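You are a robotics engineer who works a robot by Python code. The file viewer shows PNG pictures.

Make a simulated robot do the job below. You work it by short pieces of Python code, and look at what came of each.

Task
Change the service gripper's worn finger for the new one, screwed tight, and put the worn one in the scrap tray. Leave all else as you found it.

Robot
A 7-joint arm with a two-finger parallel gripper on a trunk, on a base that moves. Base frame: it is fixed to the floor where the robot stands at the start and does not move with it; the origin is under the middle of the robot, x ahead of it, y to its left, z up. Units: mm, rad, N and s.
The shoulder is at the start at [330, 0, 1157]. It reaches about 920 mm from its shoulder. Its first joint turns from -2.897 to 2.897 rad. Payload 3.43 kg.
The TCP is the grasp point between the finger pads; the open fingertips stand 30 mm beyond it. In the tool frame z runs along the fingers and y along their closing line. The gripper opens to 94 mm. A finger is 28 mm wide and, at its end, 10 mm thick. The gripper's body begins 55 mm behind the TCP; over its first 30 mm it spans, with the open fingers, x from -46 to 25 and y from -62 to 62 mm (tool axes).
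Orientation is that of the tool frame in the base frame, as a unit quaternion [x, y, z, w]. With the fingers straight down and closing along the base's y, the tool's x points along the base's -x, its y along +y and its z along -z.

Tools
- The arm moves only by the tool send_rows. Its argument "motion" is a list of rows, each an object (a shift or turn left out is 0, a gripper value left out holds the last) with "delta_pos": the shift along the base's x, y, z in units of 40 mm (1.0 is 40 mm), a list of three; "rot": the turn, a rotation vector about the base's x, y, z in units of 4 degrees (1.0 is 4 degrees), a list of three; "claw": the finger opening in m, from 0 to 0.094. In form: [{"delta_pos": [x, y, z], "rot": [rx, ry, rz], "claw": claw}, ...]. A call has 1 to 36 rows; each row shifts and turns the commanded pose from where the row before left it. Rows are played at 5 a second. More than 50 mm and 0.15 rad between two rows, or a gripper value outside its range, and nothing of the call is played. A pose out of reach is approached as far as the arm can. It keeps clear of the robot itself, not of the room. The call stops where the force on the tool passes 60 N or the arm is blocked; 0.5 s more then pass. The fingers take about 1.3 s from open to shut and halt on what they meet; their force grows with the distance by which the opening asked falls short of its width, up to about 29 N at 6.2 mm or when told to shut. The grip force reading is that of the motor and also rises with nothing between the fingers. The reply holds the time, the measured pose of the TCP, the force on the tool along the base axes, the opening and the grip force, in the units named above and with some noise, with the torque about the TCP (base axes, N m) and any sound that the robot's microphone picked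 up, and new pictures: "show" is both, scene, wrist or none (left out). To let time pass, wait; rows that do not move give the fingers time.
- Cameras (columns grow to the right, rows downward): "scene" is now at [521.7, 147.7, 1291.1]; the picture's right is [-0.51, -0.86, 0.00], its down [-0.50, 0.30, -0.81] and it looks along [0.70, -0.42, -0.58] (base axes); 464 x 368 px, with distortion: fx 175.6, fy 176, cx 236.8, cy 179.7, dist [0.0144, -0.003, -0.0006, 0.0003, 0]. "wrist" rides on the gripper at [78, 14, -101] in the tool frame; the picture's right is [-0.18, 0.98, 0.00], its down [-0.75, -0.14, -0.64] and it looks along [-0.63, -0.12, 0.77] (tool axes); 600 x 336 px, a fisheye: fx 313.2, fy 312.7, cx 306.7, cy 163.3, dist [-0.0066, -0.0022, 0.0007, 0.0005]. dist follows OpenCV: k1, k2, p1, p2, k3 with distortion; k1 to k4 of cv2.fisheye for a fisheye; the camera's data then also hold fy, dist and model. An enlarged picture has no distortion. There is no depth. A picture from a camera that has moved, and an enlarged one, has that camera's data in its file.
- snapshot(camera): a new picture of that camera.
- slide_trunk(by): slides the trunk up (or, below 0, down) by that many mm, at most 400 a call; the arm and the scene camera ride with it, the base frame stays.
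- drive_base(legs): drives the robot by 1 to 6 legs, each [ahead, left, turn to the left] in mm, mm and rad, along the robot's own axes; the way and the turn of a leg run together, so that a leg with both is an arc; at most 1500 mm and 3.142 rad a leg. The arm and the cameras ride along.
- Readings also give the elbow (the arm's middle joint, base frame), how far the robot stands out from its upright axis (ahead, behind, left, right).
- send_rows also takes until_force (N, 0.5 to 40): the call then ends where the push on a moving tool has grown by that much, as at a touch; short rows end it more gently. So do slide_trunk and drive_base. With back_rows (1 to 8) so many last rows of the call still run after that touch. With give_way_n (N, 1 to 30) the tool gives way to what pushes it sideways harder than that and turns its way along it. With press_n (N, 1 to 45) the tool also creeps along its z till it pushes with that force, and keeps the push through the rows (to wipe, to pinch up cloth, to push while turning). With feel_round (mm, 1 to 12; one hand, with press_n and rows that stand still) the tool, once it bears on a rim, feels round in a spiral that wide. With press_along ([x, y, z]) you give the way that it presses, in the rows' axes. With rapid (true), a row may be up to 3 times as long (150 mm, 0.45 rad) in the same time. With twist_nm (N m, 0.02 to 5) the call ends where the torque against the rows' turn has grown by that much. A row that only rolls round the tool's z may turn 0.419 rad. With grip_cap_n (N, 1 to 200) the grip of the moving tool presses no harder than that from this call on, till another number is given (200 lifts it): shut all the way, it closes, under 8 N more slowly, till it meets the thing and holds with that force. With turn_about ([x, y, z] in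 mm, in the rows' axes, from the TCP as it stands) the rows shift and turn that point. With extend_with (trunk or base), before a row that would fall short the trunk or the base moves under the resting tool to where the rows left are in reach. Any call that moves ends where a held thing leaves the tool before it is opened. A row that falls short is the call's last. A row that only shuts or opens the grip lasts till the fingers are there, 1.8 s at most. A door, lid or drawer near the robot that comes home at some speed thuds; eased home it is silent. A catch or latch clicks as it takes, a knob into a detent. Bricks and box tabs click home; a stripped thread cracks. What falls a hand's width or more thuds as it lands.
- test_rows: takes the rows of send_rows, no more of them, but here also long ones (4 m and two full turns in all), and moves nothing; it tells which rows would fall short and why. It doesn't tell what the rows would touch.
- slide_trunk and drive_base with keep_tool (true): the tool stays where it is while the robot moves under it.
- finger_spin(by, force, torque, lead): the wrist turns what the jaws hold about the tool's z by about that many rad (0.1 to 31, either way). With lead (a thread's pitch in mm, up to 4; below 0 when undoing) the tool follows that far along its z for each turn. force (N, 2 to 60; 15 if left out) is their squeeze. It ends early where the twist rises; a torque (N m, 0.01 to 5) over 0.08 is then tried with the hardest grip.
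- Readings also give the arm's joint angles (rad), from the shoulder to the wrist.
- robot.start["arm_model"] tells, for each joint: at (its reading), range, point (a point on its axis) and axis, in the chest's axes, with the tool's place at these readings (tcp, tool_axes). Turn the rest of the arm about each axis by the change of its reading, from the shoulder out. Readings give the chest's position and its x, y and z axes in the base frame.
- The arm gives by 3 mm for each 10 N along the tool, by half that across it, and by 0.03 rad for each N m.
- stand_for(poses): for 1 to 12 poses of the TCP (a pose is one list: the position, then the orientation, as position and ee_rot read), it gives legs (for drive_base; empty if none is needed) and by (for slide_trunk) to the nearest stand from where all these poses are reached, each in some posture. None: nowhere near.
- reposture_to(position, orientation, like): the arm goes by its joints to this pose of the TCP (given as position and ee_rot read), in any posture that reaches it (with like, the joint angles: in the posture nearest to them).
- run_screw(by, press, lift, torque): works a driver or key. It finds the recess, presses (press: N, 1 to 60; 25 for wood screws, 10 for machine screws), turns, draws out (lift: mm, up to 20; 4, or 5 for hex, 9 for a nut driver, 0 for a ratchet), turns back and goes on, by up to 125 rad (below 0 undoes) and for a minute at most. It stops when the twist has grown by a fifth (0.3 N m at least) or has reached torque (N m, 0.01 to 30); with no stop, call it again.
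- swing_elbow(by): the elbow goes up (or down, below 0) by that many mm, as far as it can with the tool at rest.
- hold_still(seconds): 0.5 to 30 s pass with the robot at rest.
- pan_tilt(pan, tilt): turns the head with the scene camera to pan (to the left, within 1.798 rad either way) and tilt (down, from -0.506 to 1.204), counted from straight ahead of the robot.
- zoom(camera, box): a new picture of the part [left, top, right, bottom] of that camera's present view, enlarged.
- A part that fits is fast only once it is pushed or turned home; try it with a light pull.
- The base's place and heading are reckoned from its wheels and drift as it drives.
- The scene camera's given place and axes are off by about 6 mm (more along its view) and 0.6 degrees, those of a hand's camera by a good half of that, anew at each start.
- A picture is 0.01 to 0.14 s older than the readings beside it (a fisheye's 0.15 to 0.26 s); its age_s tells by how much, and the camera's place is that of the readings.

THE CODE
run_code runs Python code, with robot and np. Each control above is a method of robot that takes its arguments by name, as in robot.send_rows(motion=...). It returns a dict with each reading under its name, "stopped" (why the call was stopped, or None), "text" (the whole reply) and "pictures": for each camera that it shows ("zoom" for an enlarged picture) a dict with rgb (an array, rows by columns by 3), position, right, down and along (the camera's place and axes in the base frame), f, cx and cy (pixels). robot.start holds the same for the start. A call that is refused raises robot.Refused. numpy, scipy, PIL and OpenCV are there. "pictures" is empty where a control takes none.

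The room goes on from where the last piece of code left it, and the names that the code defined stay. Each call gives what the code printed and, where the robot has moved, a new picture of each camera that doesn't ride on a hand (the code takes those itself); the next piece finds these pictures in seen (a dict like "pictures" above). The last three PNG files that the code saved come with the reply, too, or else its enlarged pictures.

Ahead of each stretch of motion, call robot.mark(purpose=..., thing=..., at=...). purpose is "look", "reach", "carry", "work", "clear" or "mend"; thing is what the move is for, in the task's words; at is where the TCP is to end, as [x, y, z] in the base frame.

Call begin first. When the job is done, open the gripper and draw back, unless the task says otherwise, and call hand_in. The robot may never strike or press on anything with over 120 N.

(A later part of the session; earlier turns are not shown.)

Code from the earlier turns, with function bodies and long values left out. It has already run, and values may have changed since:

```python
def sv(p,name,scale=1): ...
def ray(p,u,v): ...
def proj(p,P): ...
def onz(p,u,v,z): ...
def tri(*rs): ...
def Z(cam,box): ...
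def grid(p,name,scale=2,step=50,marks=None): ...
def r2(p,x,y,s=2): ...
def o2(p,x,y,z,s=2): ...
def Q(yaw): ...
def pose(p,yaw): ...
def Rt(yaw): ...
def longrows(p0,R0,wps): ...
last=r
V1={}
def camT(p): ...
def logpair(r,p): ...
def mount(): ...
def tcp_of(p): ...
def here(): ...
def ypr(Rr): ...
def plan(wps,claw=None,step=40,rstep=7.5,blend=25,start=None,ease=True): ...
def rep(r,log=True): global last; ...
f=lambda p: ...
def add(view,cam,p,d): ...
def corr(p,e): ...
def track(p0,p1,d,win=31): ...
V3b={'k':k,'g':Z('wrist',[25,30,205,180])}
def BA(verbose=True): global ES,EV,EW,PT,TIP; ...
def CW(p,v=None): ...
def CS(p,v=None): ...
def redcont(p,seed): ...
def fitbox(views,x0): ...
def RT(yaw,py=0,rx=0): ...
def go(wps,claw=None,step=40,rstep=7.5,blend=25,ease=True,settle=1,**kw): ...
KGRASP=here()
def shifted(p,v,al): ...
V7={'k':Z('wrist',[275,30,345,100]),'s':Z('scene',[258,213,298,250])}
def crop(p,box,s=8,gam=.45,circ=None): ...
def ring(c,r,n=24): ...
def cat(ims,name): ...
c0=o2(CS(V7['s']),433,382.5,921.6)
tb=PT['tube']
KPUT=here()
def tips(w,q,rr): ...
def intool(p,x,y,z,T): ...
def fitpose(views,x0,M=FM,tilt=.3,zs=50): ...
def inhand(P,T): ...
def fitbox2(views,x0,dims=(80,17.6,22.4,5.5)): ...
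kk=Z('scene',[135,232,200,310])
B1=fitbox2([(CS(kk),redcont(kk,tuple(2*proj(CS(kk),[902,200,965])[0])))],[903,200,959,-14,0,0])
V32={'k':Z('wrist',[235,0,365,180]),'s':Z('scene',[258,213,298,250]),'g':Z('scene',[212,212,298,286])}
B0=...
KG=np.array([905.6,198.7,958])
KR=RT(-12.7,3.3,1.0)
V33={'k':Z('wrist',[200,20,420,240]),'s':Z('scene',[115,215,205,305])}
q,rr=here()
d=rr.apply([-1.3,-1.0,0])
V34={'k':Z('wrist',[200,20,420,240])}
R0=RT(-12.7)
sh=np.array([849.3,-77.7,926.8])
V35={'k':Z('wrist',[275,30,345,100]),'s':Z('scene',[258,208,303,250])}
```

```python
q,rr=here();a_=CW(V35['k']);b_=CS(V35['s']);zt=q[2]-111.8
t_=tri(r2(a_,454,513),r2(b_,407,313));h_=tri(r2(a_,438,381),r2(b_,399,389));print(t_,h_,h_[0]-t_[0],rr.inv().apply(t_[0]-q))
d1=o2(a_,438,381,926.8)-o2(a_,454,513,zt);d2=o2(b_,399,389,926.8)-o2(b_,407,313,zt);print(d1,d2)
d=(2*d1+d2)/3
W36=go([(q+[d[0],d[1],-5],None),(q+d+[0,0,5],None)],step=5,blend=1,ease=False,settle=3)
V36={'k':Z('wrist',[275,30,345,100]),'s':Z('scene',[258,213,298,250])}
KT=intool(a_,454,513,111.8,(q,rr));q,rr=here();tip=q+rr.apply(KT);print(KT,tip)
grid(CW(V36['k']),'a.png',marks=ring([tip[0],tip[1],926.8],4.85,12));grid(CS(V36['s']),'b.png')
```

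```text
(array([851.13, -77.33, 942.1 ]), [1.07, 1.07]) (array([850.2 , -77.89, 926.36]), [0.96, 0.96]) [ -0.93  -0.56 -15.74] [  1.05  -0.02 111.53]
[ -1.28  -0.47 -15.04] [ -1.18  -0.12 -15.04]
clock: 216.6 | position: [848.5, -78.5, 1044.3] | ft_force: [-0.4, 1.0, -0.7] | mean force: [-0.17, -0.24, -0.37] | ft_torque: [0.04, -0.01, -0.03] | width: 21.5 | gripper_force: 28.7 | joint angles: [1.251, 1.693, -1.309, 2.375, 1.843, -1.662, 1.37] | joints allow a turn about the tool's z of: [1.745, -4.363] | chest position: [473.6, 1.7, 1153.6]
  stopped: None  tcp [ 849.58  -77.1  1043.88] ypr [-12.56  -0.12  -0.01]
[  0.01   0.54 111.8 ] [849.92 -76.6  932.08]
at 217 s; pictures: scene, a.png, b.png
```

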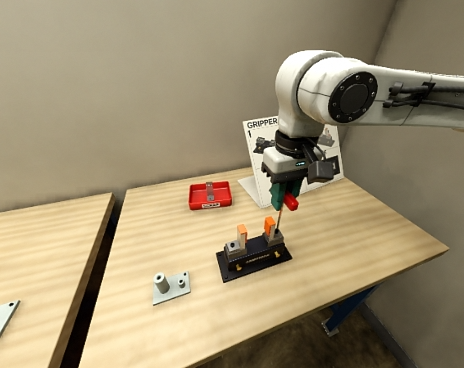

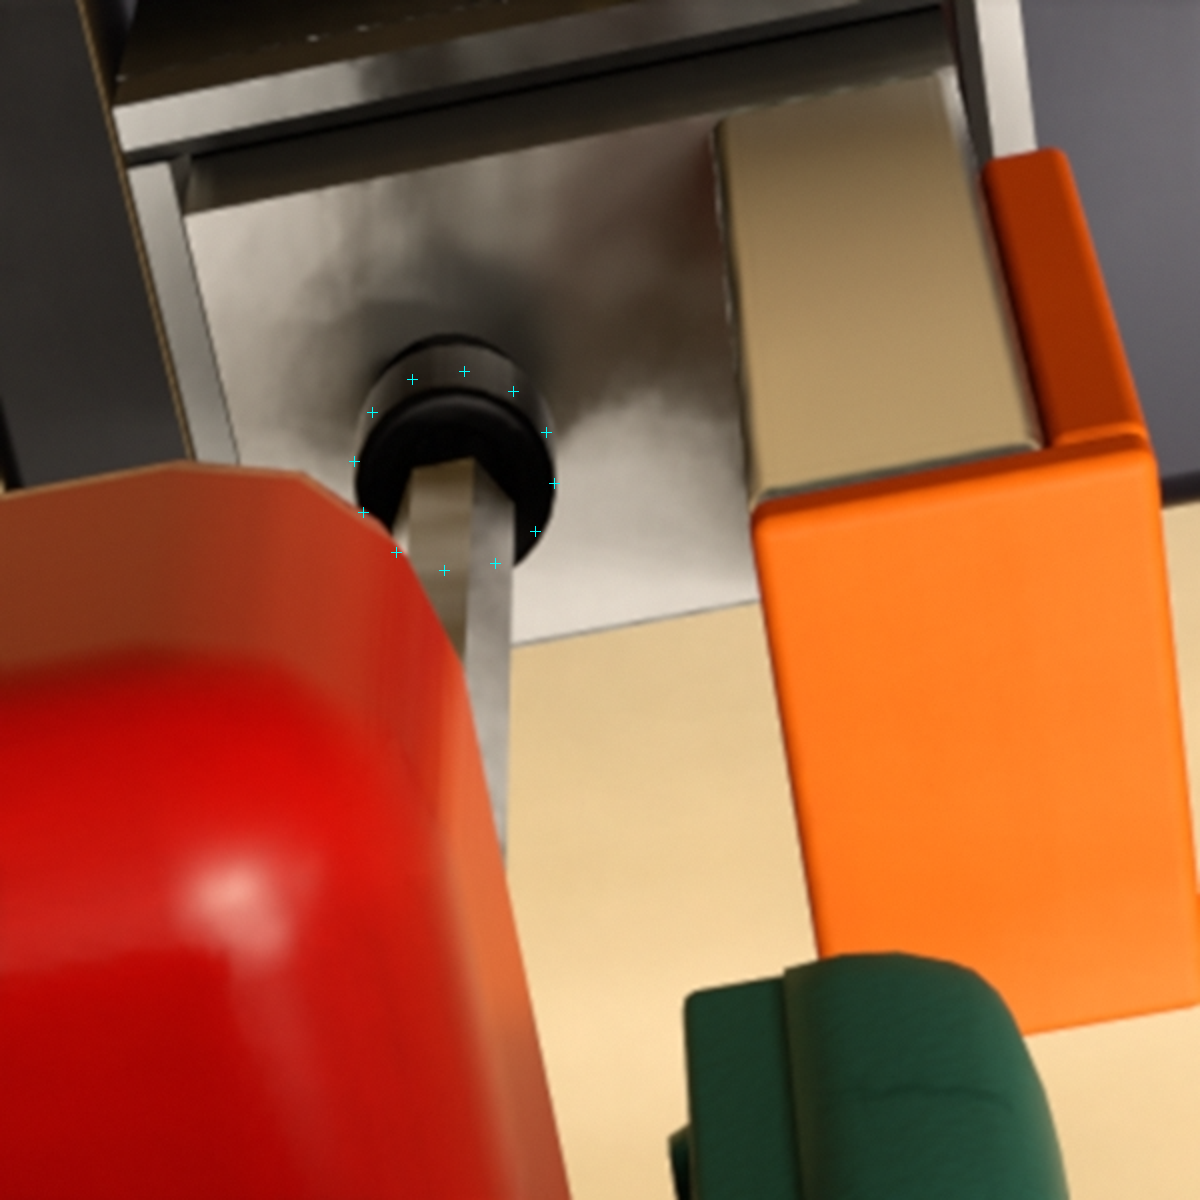

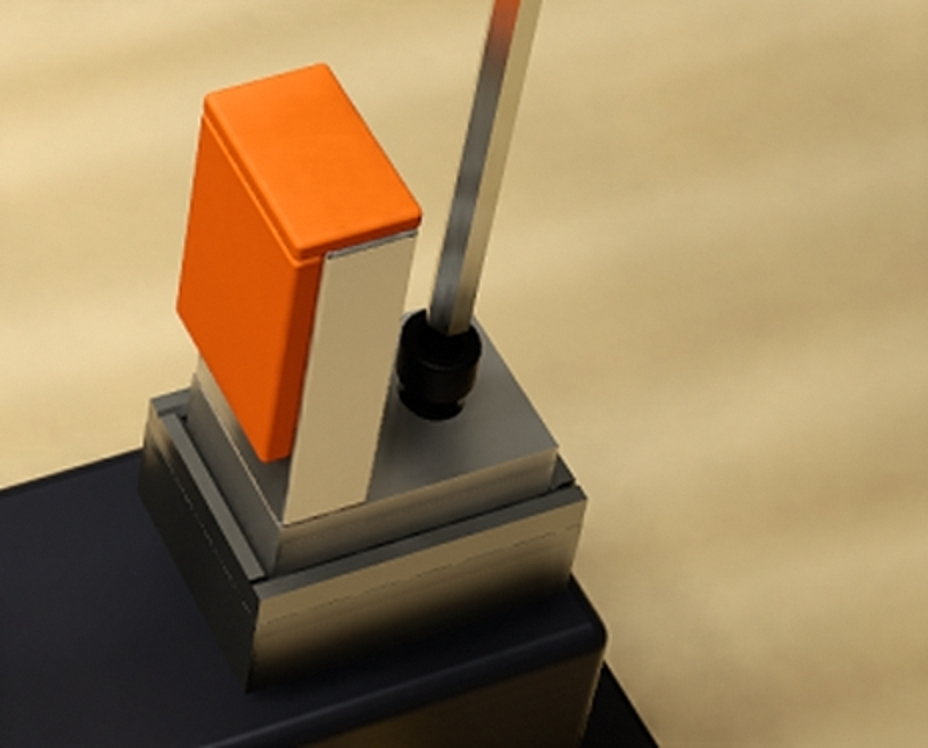

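```python
q,rr=here()
robot.mark(purpose='work',thing="new finger's screw",at=[849.6,-77.5,1030])
r=robot.run_screw(by=40,press=10,lift=5);W37=rep(r);TURN=r['turned']
V37={'k':Z('wrist',[265,20,365,120]),'s':Z('scene',[258,213,298,250])}
grid(V37['k'],'a.png');grid(V37['s'],'b.png')
cat([crop(CS(V['s']),(190,150,245,230),circ=ring(c0+[0,0,h],4.85)+ring(c0+[0,0,h-5.6],4.85)) for V,h in ((V36,5.2),(V37,5.2-TURN/2/np.pi))],'c.png')
```

```text
clock: 275.8 | position: [849.4, -78.0, 1040.0] | ft_force: [-0.4, 0.3, -0.6] | ft_torque: [0.03, 0.01, -0.02] | width: 21.5 | gripper_force: 28.9 | joint angles: [1.279, 1.869, -1.415, 2.382, 1.876, -1.459, 1.368] | chest position: [474.6, 0.9, 1156.0] | turned: 12.514
  stopped: None  tcp [ 849.89  -77.67 1039.26] ypr [-14.72  -0.55  -0.4 ]
at 276 s; pictures: scene, a.png, b.png, c.png
```

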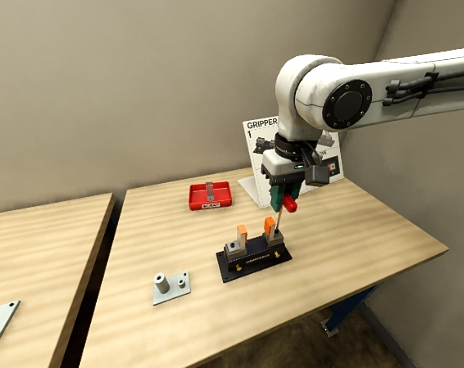

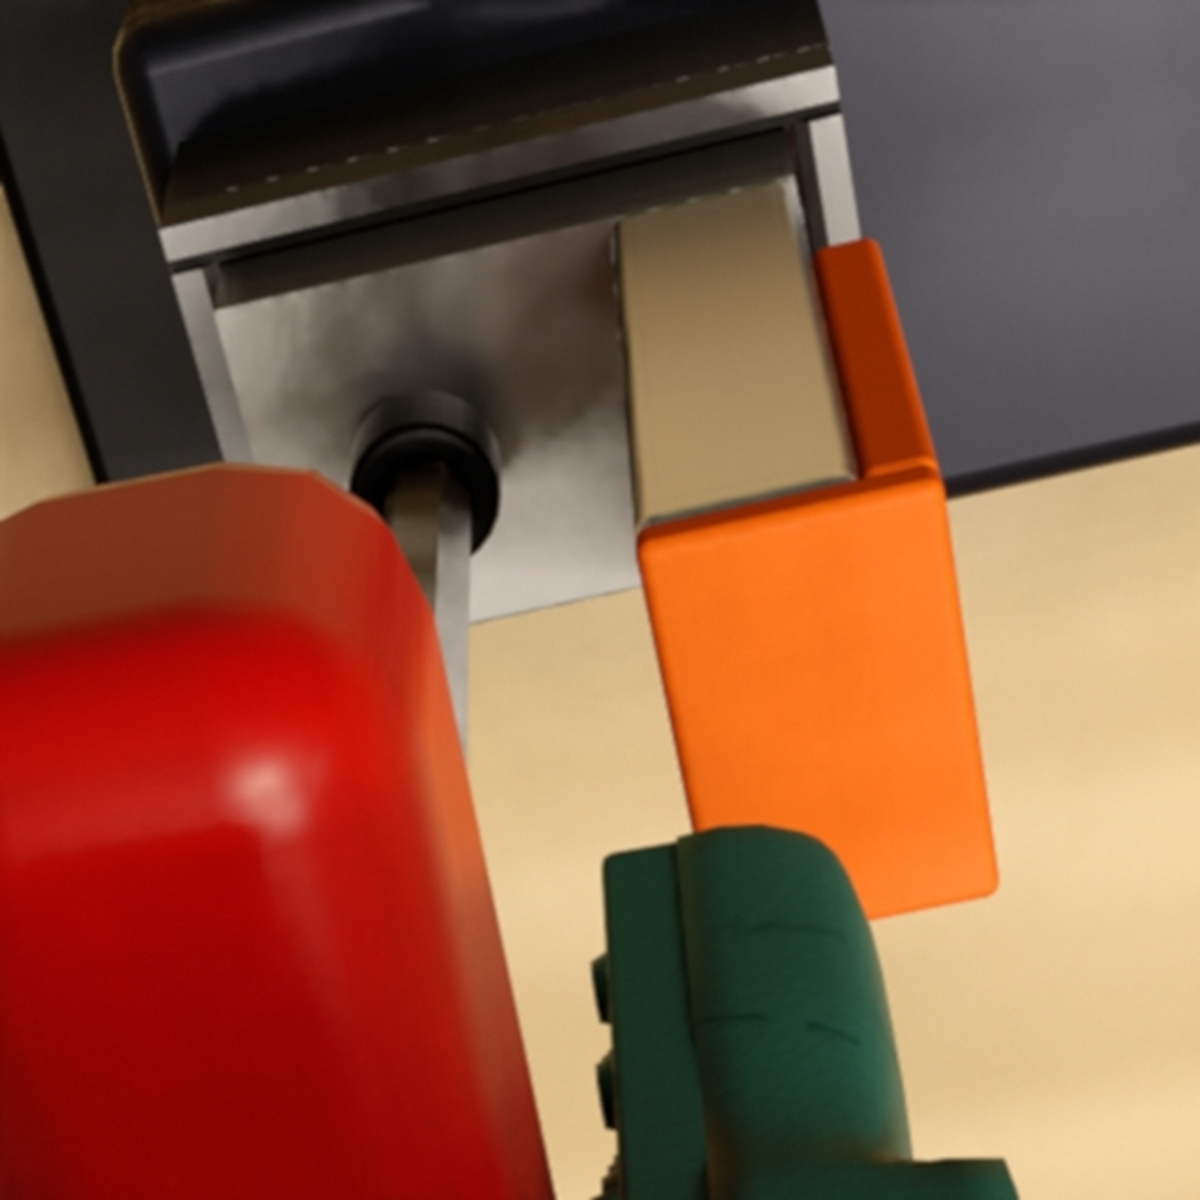

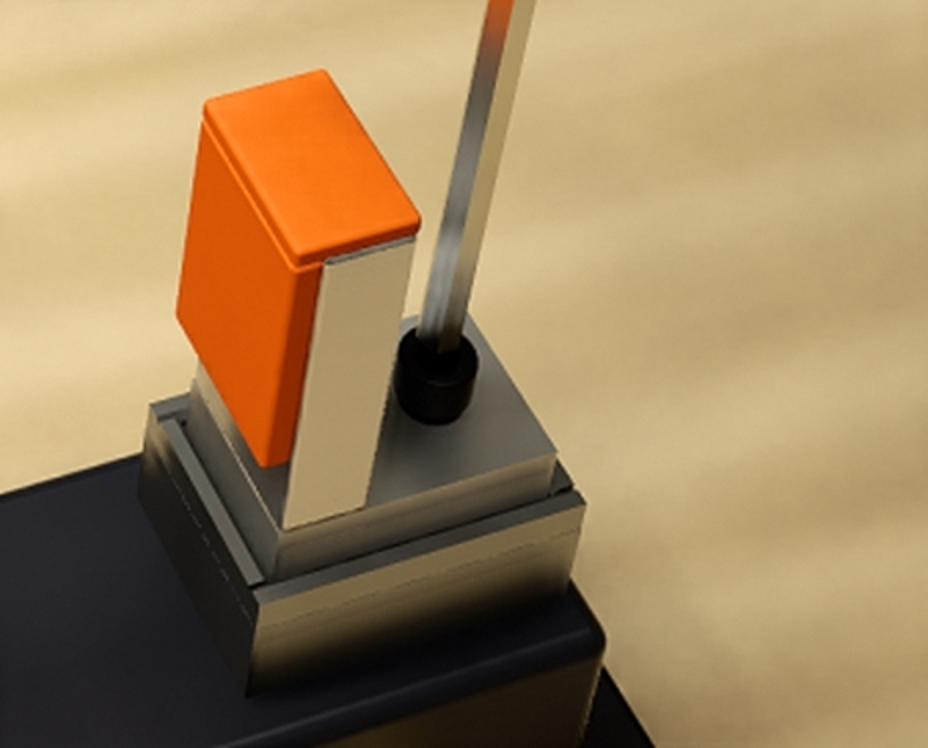

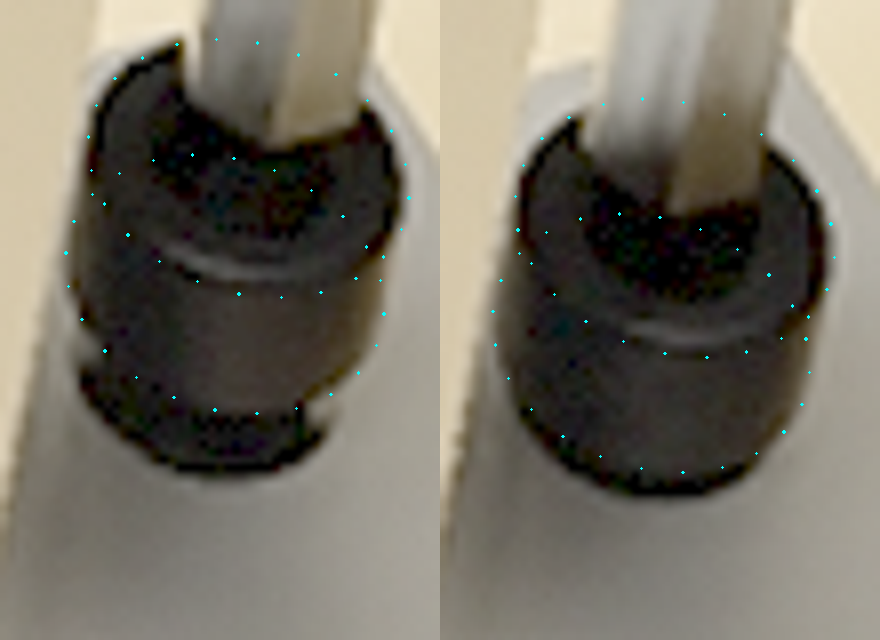

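```python
r=robot.run_screw(by=28,press=10,lift=5);W38=rep(r);TURN+=r['turned'];print(TURN)
V38={'k':Z('wrist',[265,20,365,120]),'s':Z('scene',[258,213,298,250])}
grid(V38['k'],'a.png');grid(V38['s'],'b.png')
cat([crop(CS(V['s']),(190,150,245,230),circ=ring(c0+[0,0,h],4.85)+ring(c0+[0,0,h-5.6],4.85)) for V,h in ((V7,0),(V38,5.2-TURN/2/np.pi))],'c.png')
```

```text
clock: 322.6 | position: [848.0, -78.0, 1037.4] | ft_force: [-0.5, 0.5, -1.0] | ft_torque: [0.0, 0.0, 0.01] | width: 21.5 | gripper_force: 28.7 | joint angles: [1.274, 1.845, -1.408, 2.381, 1.871, -1.485, 1.574] | chest position: [474.2, 1.0, 1154.4] | turned: 13.003
  stopped: None  tcp [ 848.43  -76.32 1038.11] ypr [-26.24  -0.17  -0.24]
25.517
at 323 s; pictures: scene, a.png, b.png, c.png
```

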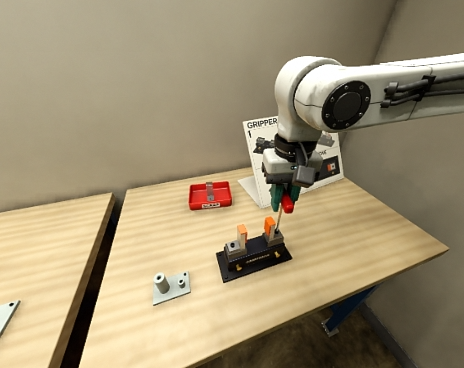

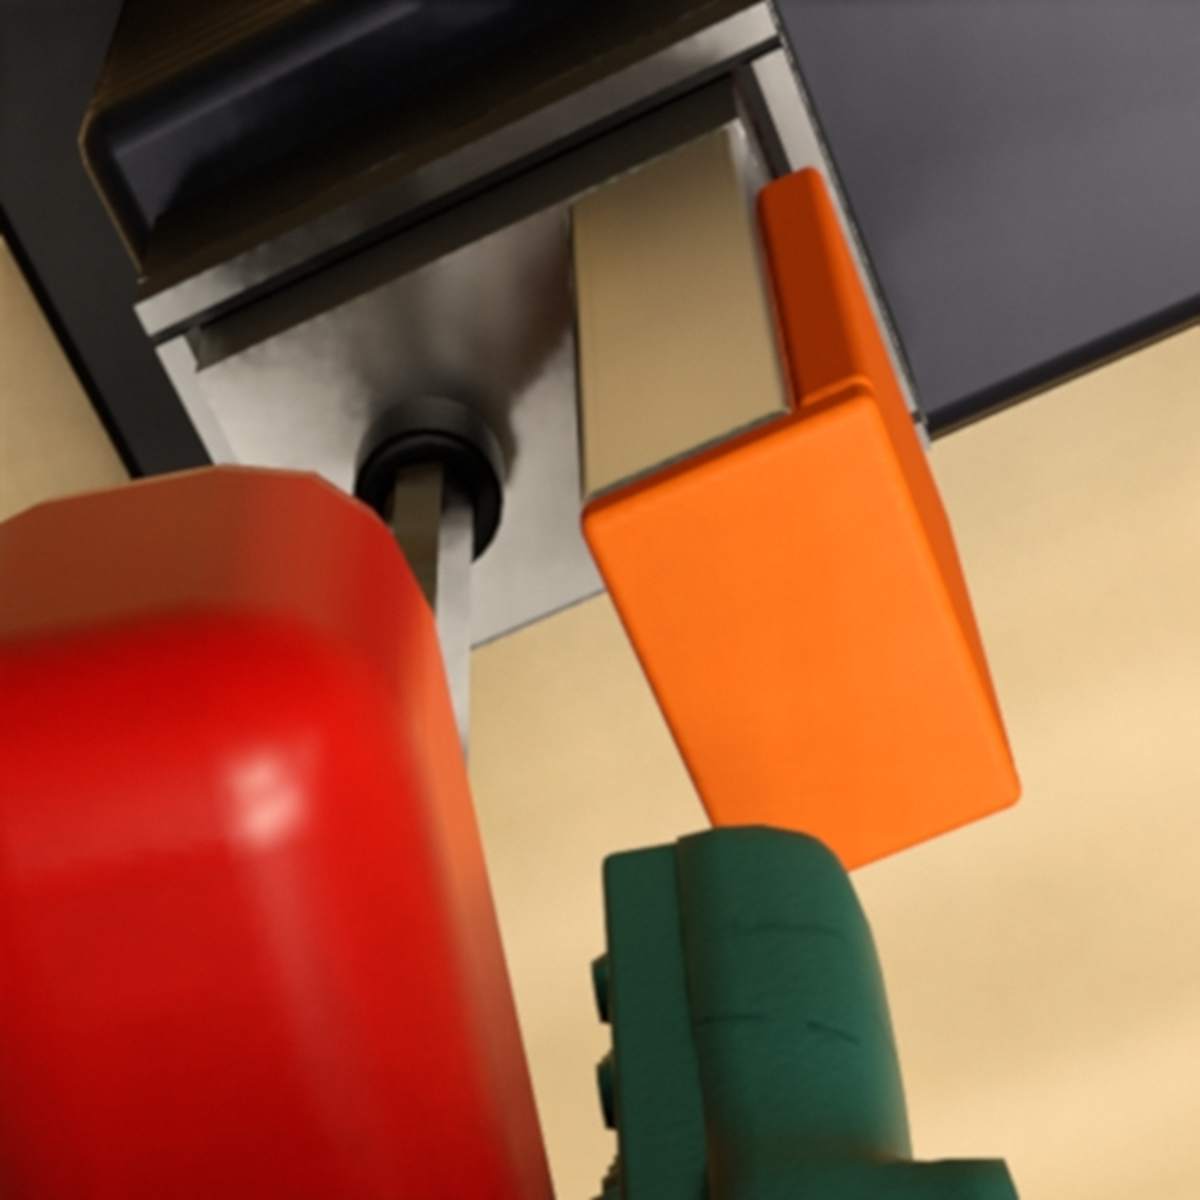

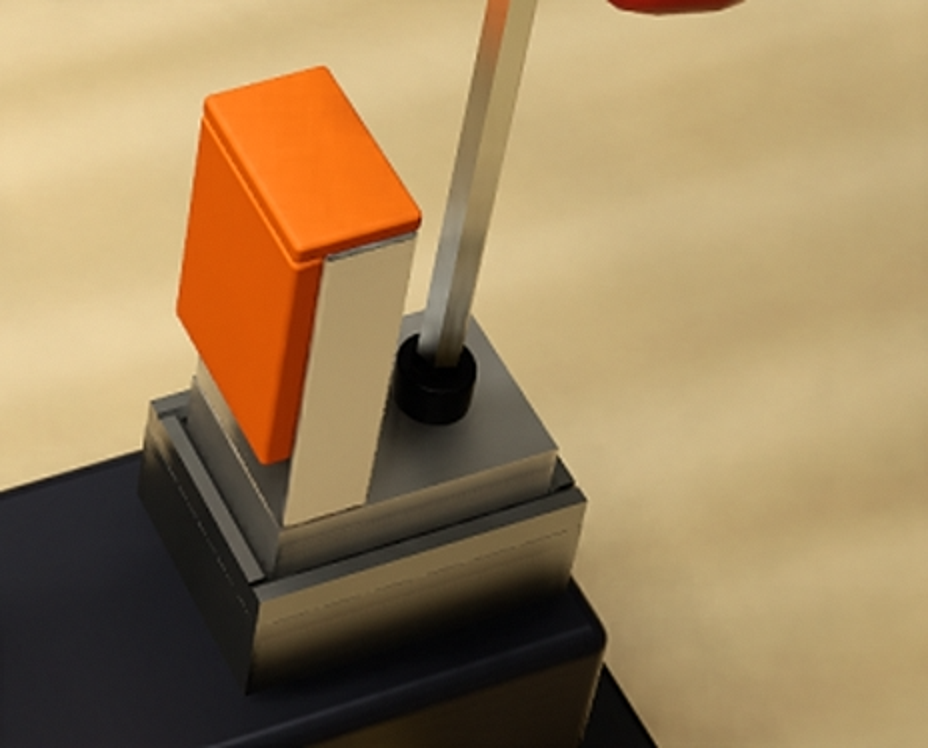

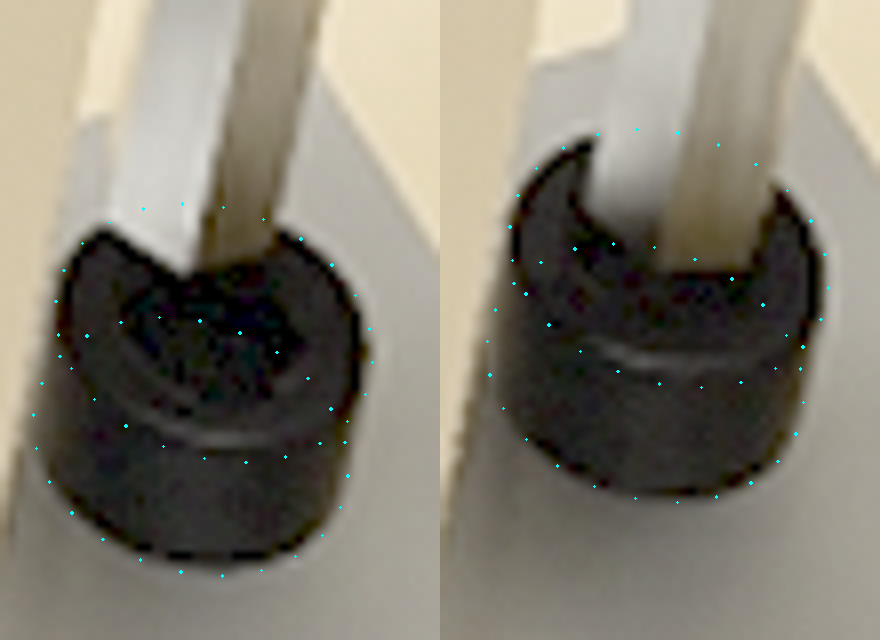

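```python
r=robot.run_screw(by=14,press=10,lift=5,torque=0.55);W39=rep(r);TURN+=r['turned'];print(TURN)
V39={'k':Z('wrist',[265,20,365,120]),'s':Z('scene',[258,213,298,250])}
grid(V39['k'],'a.png');grid(V39['s'],'b.png')
cat([crop(CS(V['s']),(190,150,245,230),circ=ring(c0+[0,0,h],4.85)+ring(c0+[0,0,h-5.6],4.85)) for V,h in ((V7,0),(V39,0))],'c.png')
```

```text
clock: 352.6 | position: [849.0, -77.6, 1032.1] | ft_force: [-0.4, 0.6, 1.3] | ft_torque: [0.03, 0.01, 0.07] | width: 21.5 | gripper_force: 29.3 | joint angles: [1.257, 1.71, -1.363, 2.389, 1.812, -1.607, -0.073] | chest position: [474.1, 1.0, 1154.8] | turned: 7.592 | stopped: the twist has grown
  stopped: the twist has grown  tcp [ 849.75  -76.8  1030.  ] ypr [70.17 -0.37 -0.12]
33.109
at 353 s; pictures: scene, a.png, b.png, c.png
```

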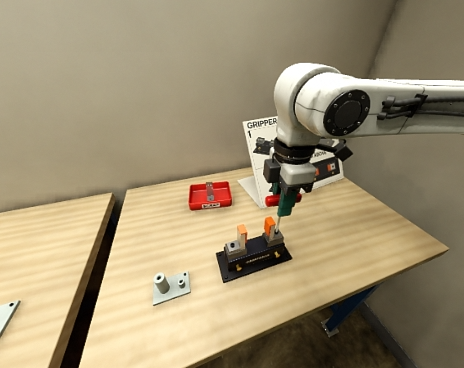

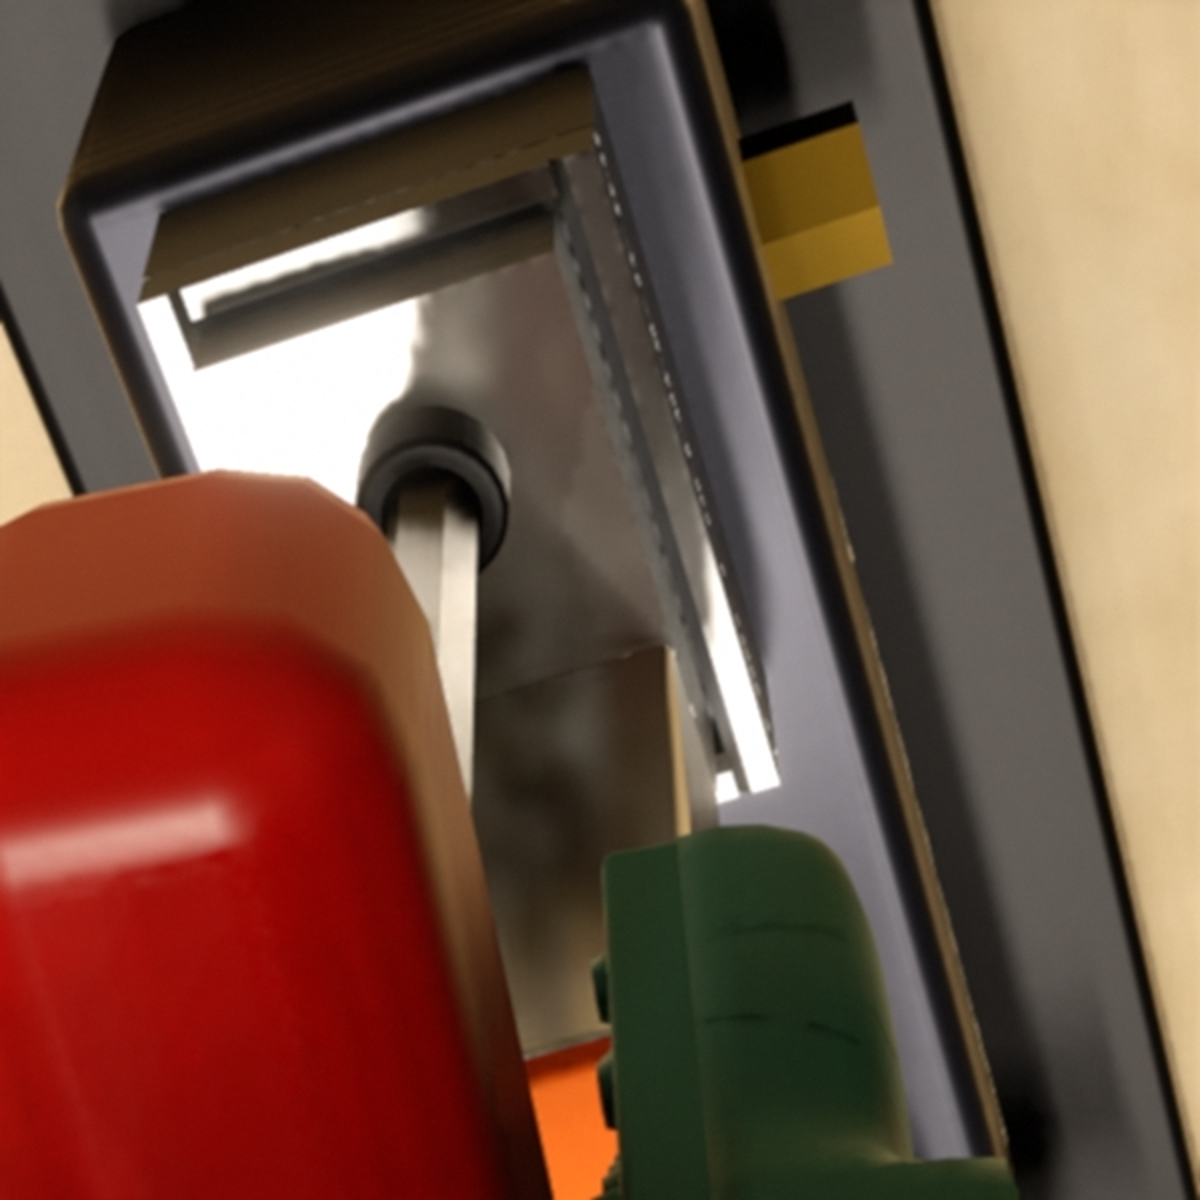

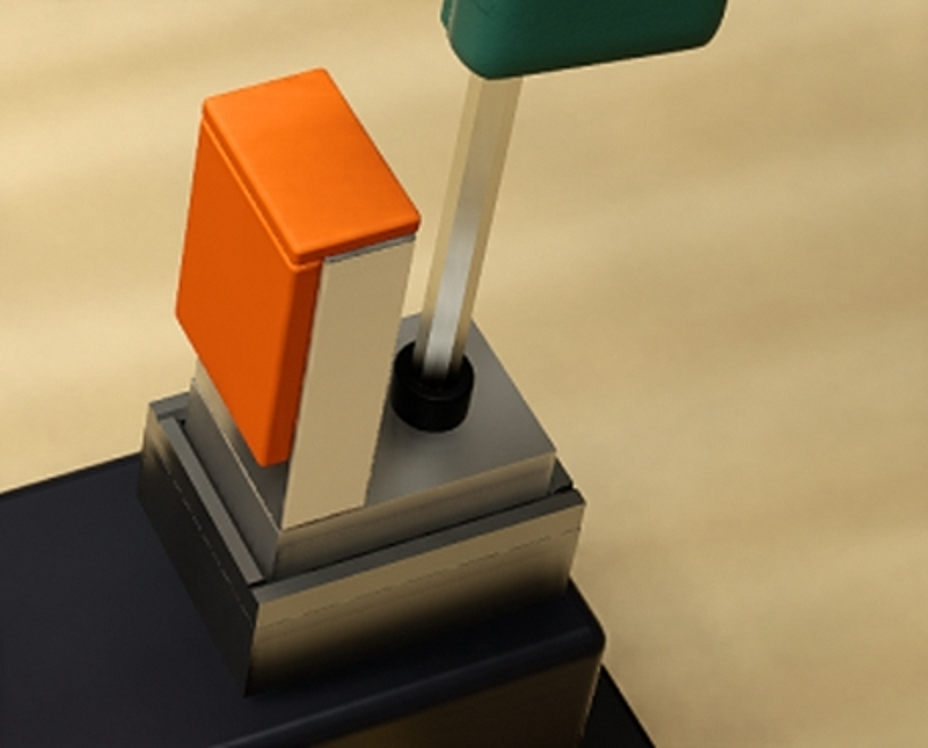

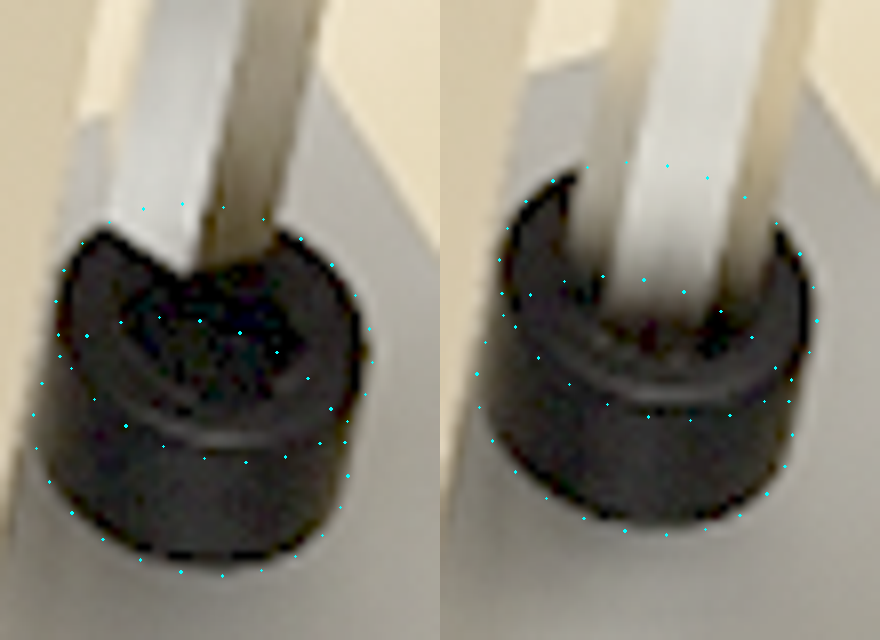

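```python
W40=rep(robot.send_rows(motion=[{'rot':[0,0,-.42]}]*3+[{},{},{}]))
V40={'k':Z('wrist',[265,20,365,120]),'s':Z('scene',[258,213,298,250])}
grid(V40['k'],'a.png');grid(V40['s'],'b.png')
```

```text
clock: 353.8 | position: [849.3, -77.2, 1032.1] | ft_force: [1.3, 1.1, 0.6] | mean force: [-0.13, 0.59, 1.21] | ft_torque: [-0.07, 0.08, 0.51] | width: 21.6 | gripper_force: 29.1 | joint angles: [1.253, 1.717, -1.368, 2.386, 1.815, -1.604, -0.002] | joints allow a turn about the tool's z of: [2.967, -2.967] | chest position: [474.1, 1.1, 1154.9]
  stopped: None  tcp [ 849.87  -77.14 1030.84] ypr [66.07 -0.09 -0.12]
at 354 s; pictures: scene, a.png, b.png
```

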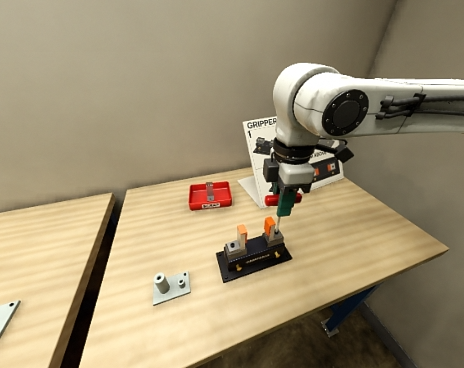

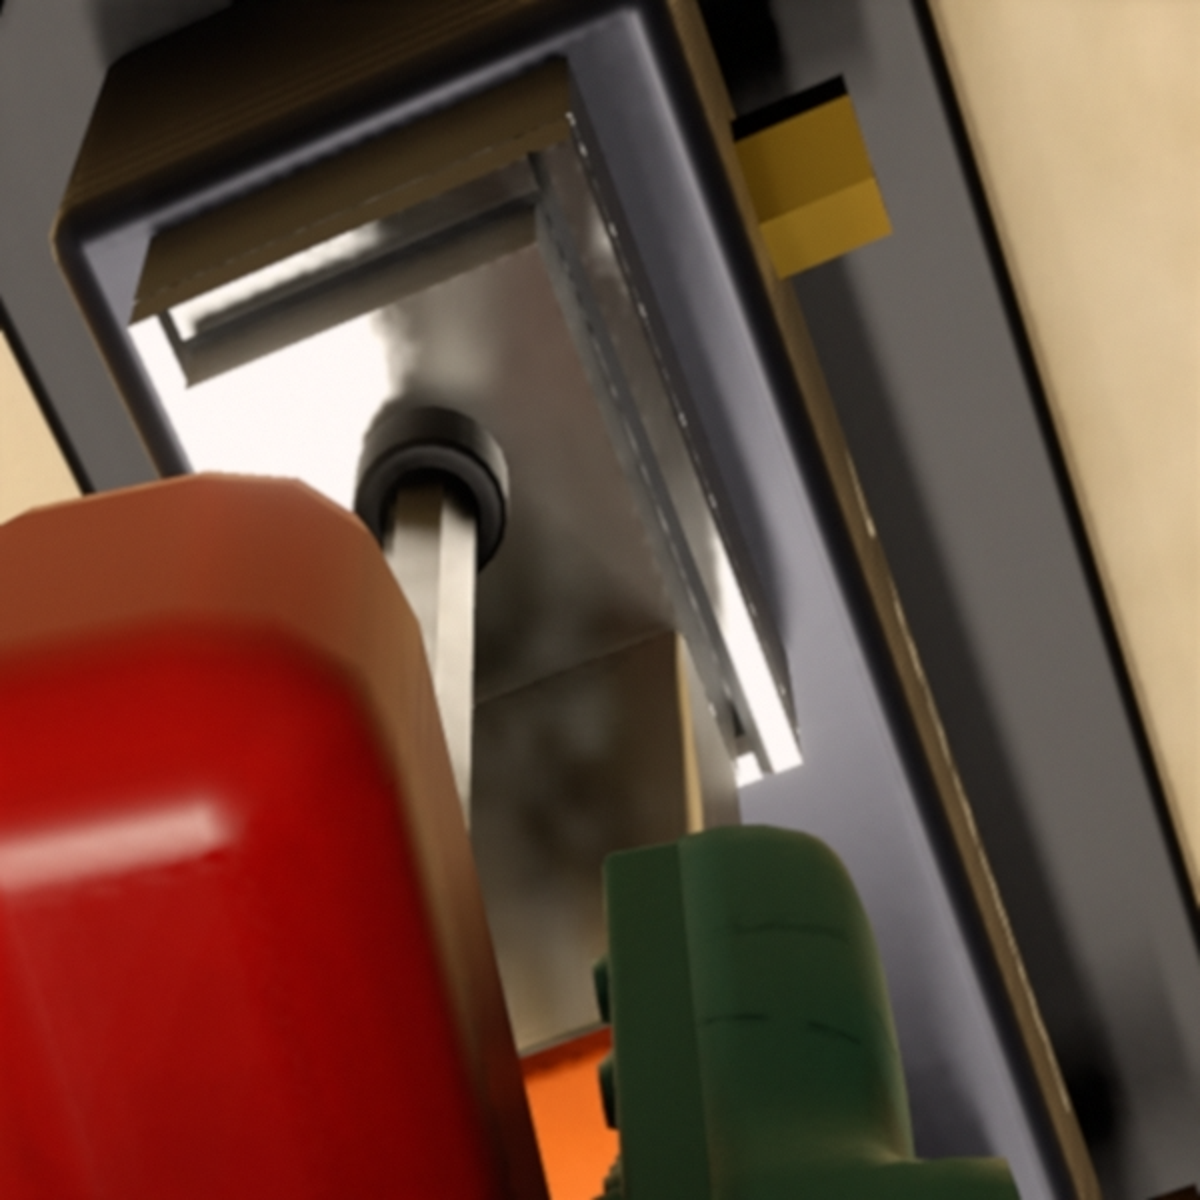

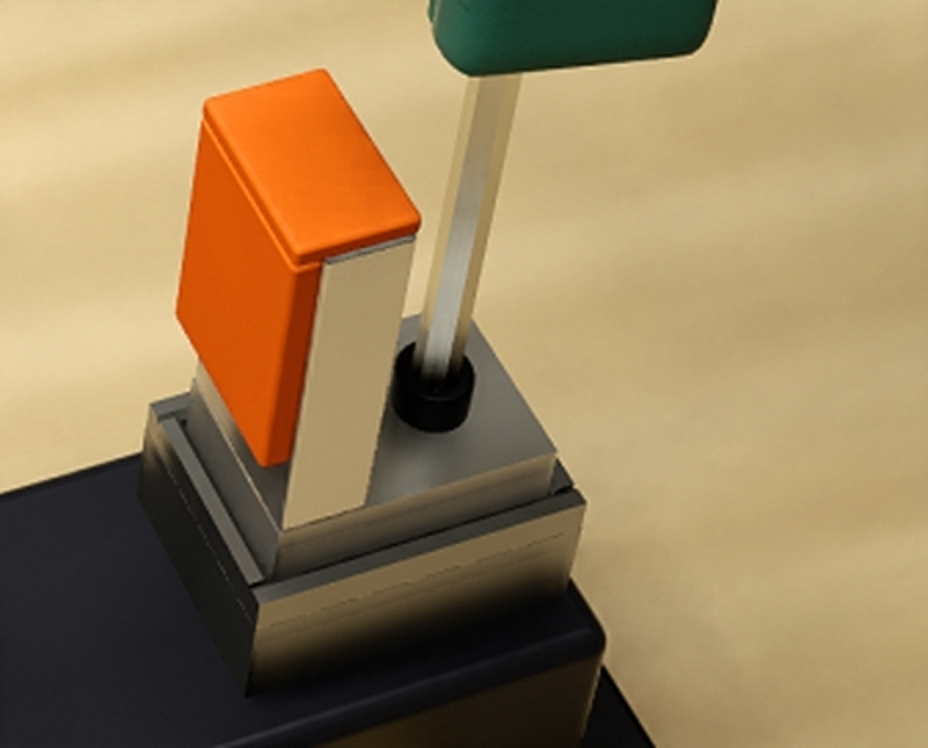

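```python
q,rr=here()
robot.mark(purpose='carry',thing='hex key',at=list(KPUT[0]))
rep(robot.send_rows(motion=[{'rot':[0,0,.7]},{'rot':[0,0,.7]},{'delta_pos':[0,0,.1]},{'delta_pos':[0,0,.15]}],until_force=10),False)
if last['stopped'] is None:
    q,rr=here();tgt=np.array([900.3,200.0,1019.8])
    W41=go([((q[0],q[1]-3,1104),RT(55)),((tgt[0],tgt[1]-100,1104),R0),((tgt[0],tgt[1],1060),R0),(tgt,R0)],step=35,blend=16,settle=3)
    V41={'k':Z('wrist',[260,20,360,120]),'s':Z('scene',[140,250,195,300]),'g':Z('scene',[212,205,298,286])}
    grid(V41['k'],'a.png');grid(V41['s'],'b.png');grid(V41['g'],'c.png')
```

```text
clock: 355.0 | position: [849.9, -78.2, 1040.3] | ft_force: [-0.5, 0.5, -0.6] | ft_torque: [0.0, 0.02, -0.01] | width: 21.5 | gripper_force: 28.8 | joint angles: [1.251, 1.719, -1.339, 2.377, 1.838, -1.625, -0.087] | joints allow a turn about the tool's z of: [3.142, -2.967] | chest position: [474.2, 1.0, 1154.9]
  stopped: None  tcp [ 850.94  -77.06 1040.21] ypr [70.91 -0.07 -0.21]
clock: 359.3 | position: [897.8, 200.7, 1019.8] | ft_force: [-0.3, 0.4, -0.1] | mean force: [0.07, 0.21, -0.37] | ft_torque: [0.02, 0.01, 0.02] | width: 21.5 | gripper_force: 28.6 | joint angles: [0.482, 1.806, -1.522, 2.096, 1.798, -1.496, 1.836] | joints allow a turn about the tool's z of: [1.222, -4.887] | chest position: [474.2, 1.2, 1153.9]
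  stopped: None  tcp [ 898.03  200.51 1021.2 ] ypr [-12.7   -0.05  -0.12]
at 359 s; pictures: scene, a.png, b.png, c.png
```

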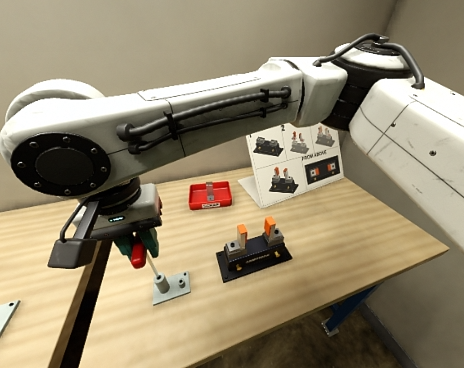

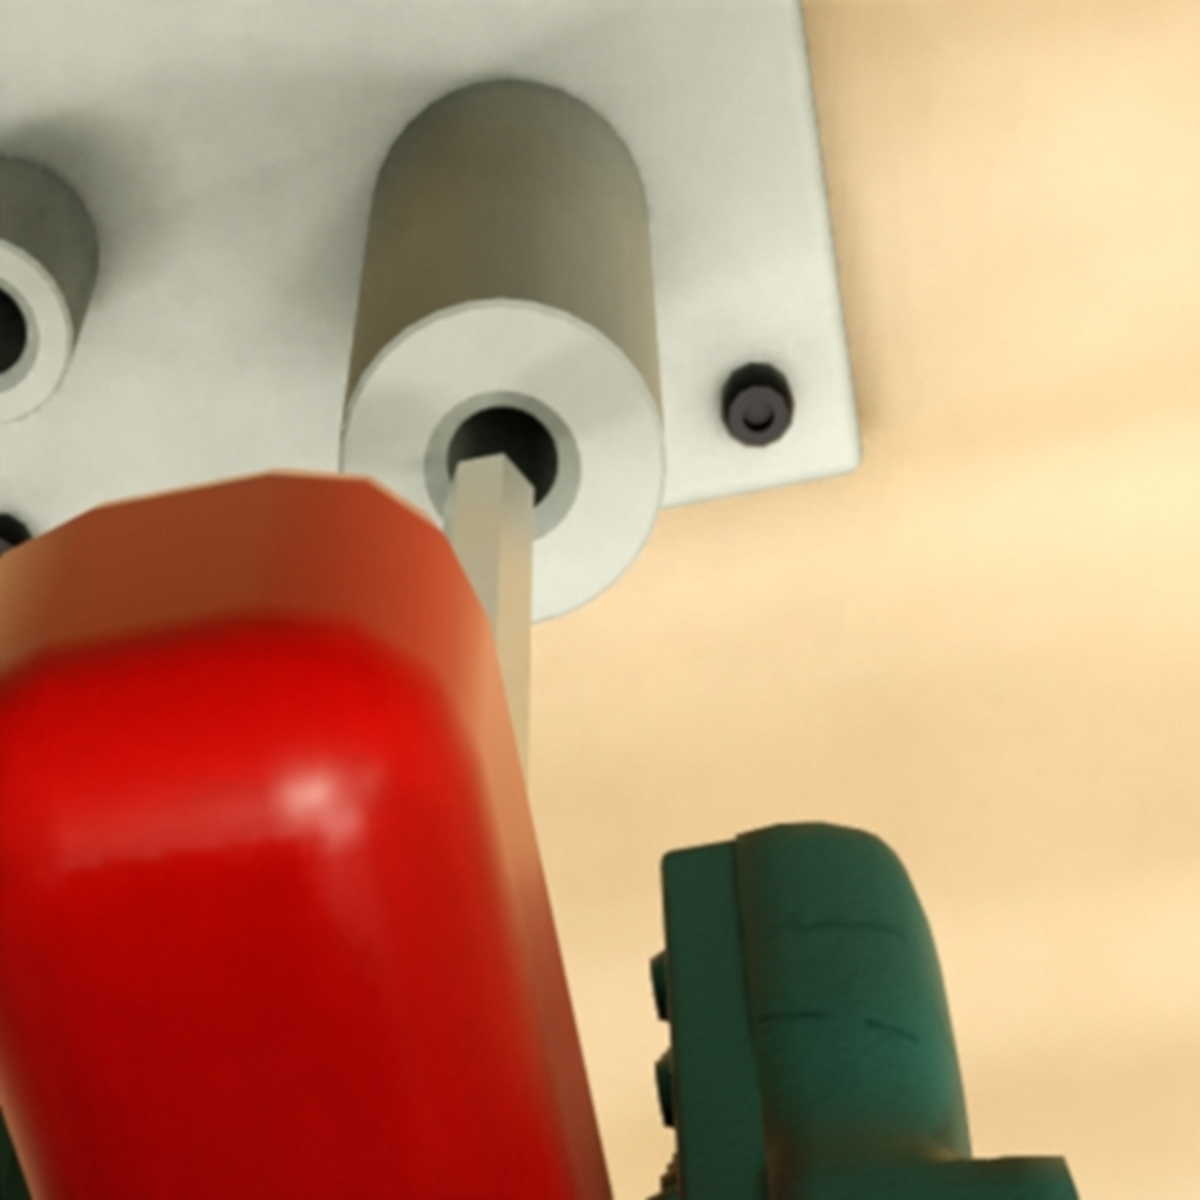

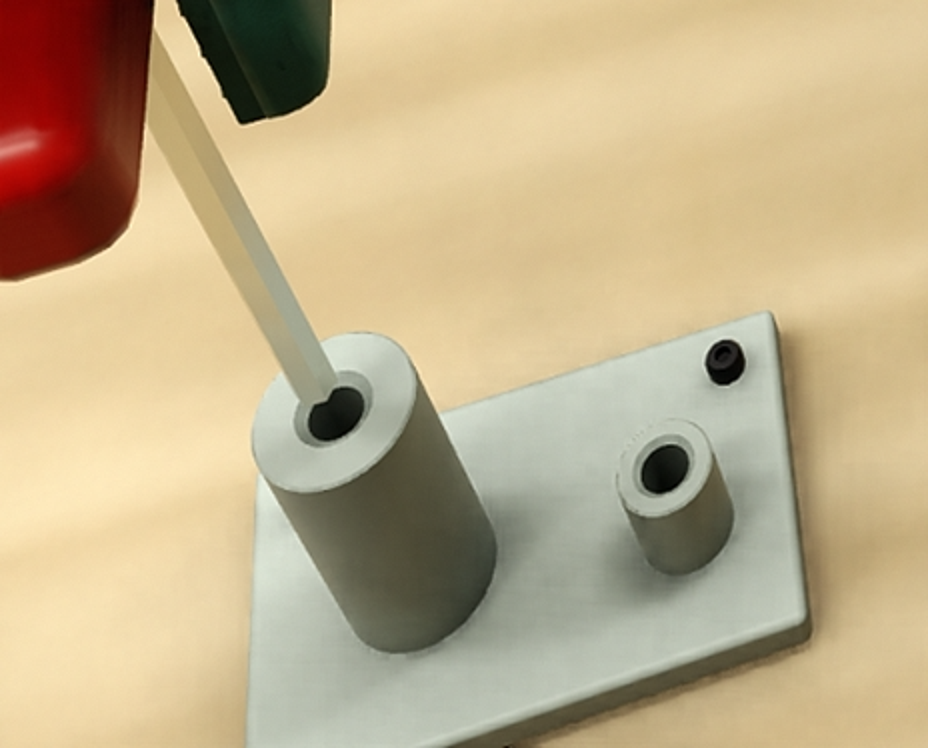

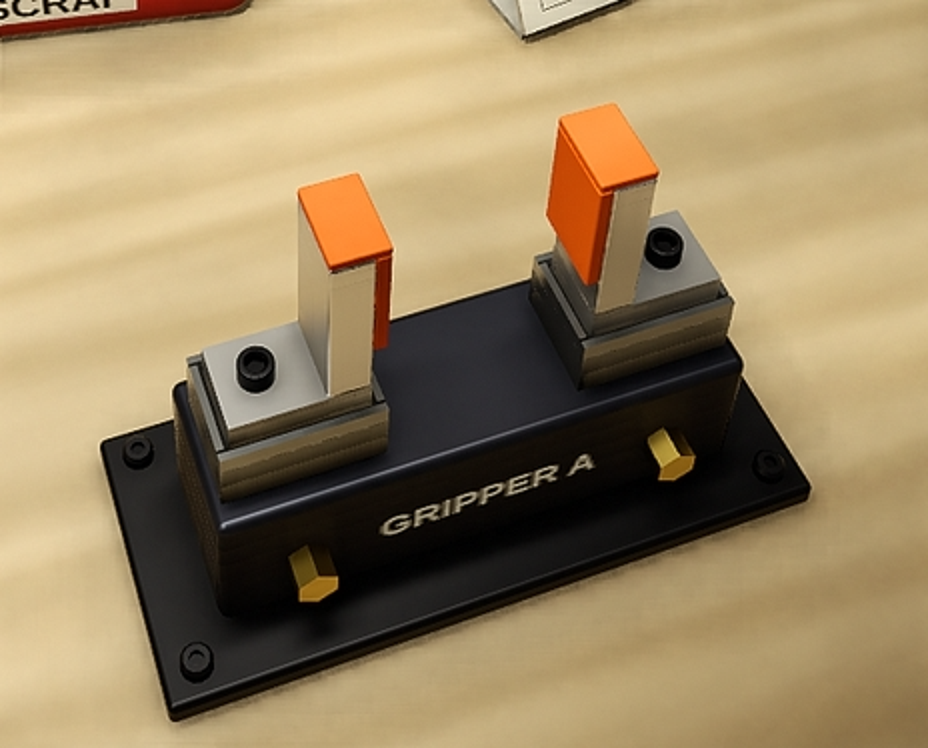

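```python
a_=CW(V41['k']);b_=CS(V41['s']);q,rr=here();zt=q[2]-111.8
d1=o2(a_,502,466,tb[2])-o2(a_,490,498,zt);d2=o2(b_,333,411,tb[2])-o2(b_,317,385,zt);print(d1,d2)
d=(d1+d2)/2;p=q+[d[0],d[1],0]
W42=go([((p[0],p[1],q[2]-4),None),((p[0],p[1],955.5),None)],step=5,blend=1,settle=0,until_force=4)
V42={'s':Z('scene',[115,215,205,305])};grid(V42['s'],'a.png')
```

```text
[  1.81  -0.07 -10.2 ] [  1.58   0.12 -10.2 ]
clock: 363.1 | position: [899.9, 201.2, 958.2] | ft_force: [0.0, 0.8, -0.4] | ft_torque: [0.01, 0.02, -0.01] | width: 21.5 | gripper_force: 28.9 | joint angles: [0.466, 1.717, -1.648, 2.112, 1.656, -1.431, 1.857] | joints allow a turn about the tool's z of: [1.047, -4.712] | chest position: [474.2, 0.9, 1155.2] | stopped in row 16: the force on the tool changed by as much as was asked; the commanded pose now lies on the row's line, as far along as the tool got
  stopped: stopped in row 16: the force on the tool changed by as much as was asked; the commanded pose now lies on the row's line, as far along as the tool got  tcp [900.52 201.91 958.45] ypr [-12.83  -0.04  -0.08]
at 363 s; pictures: scene, a.png
```

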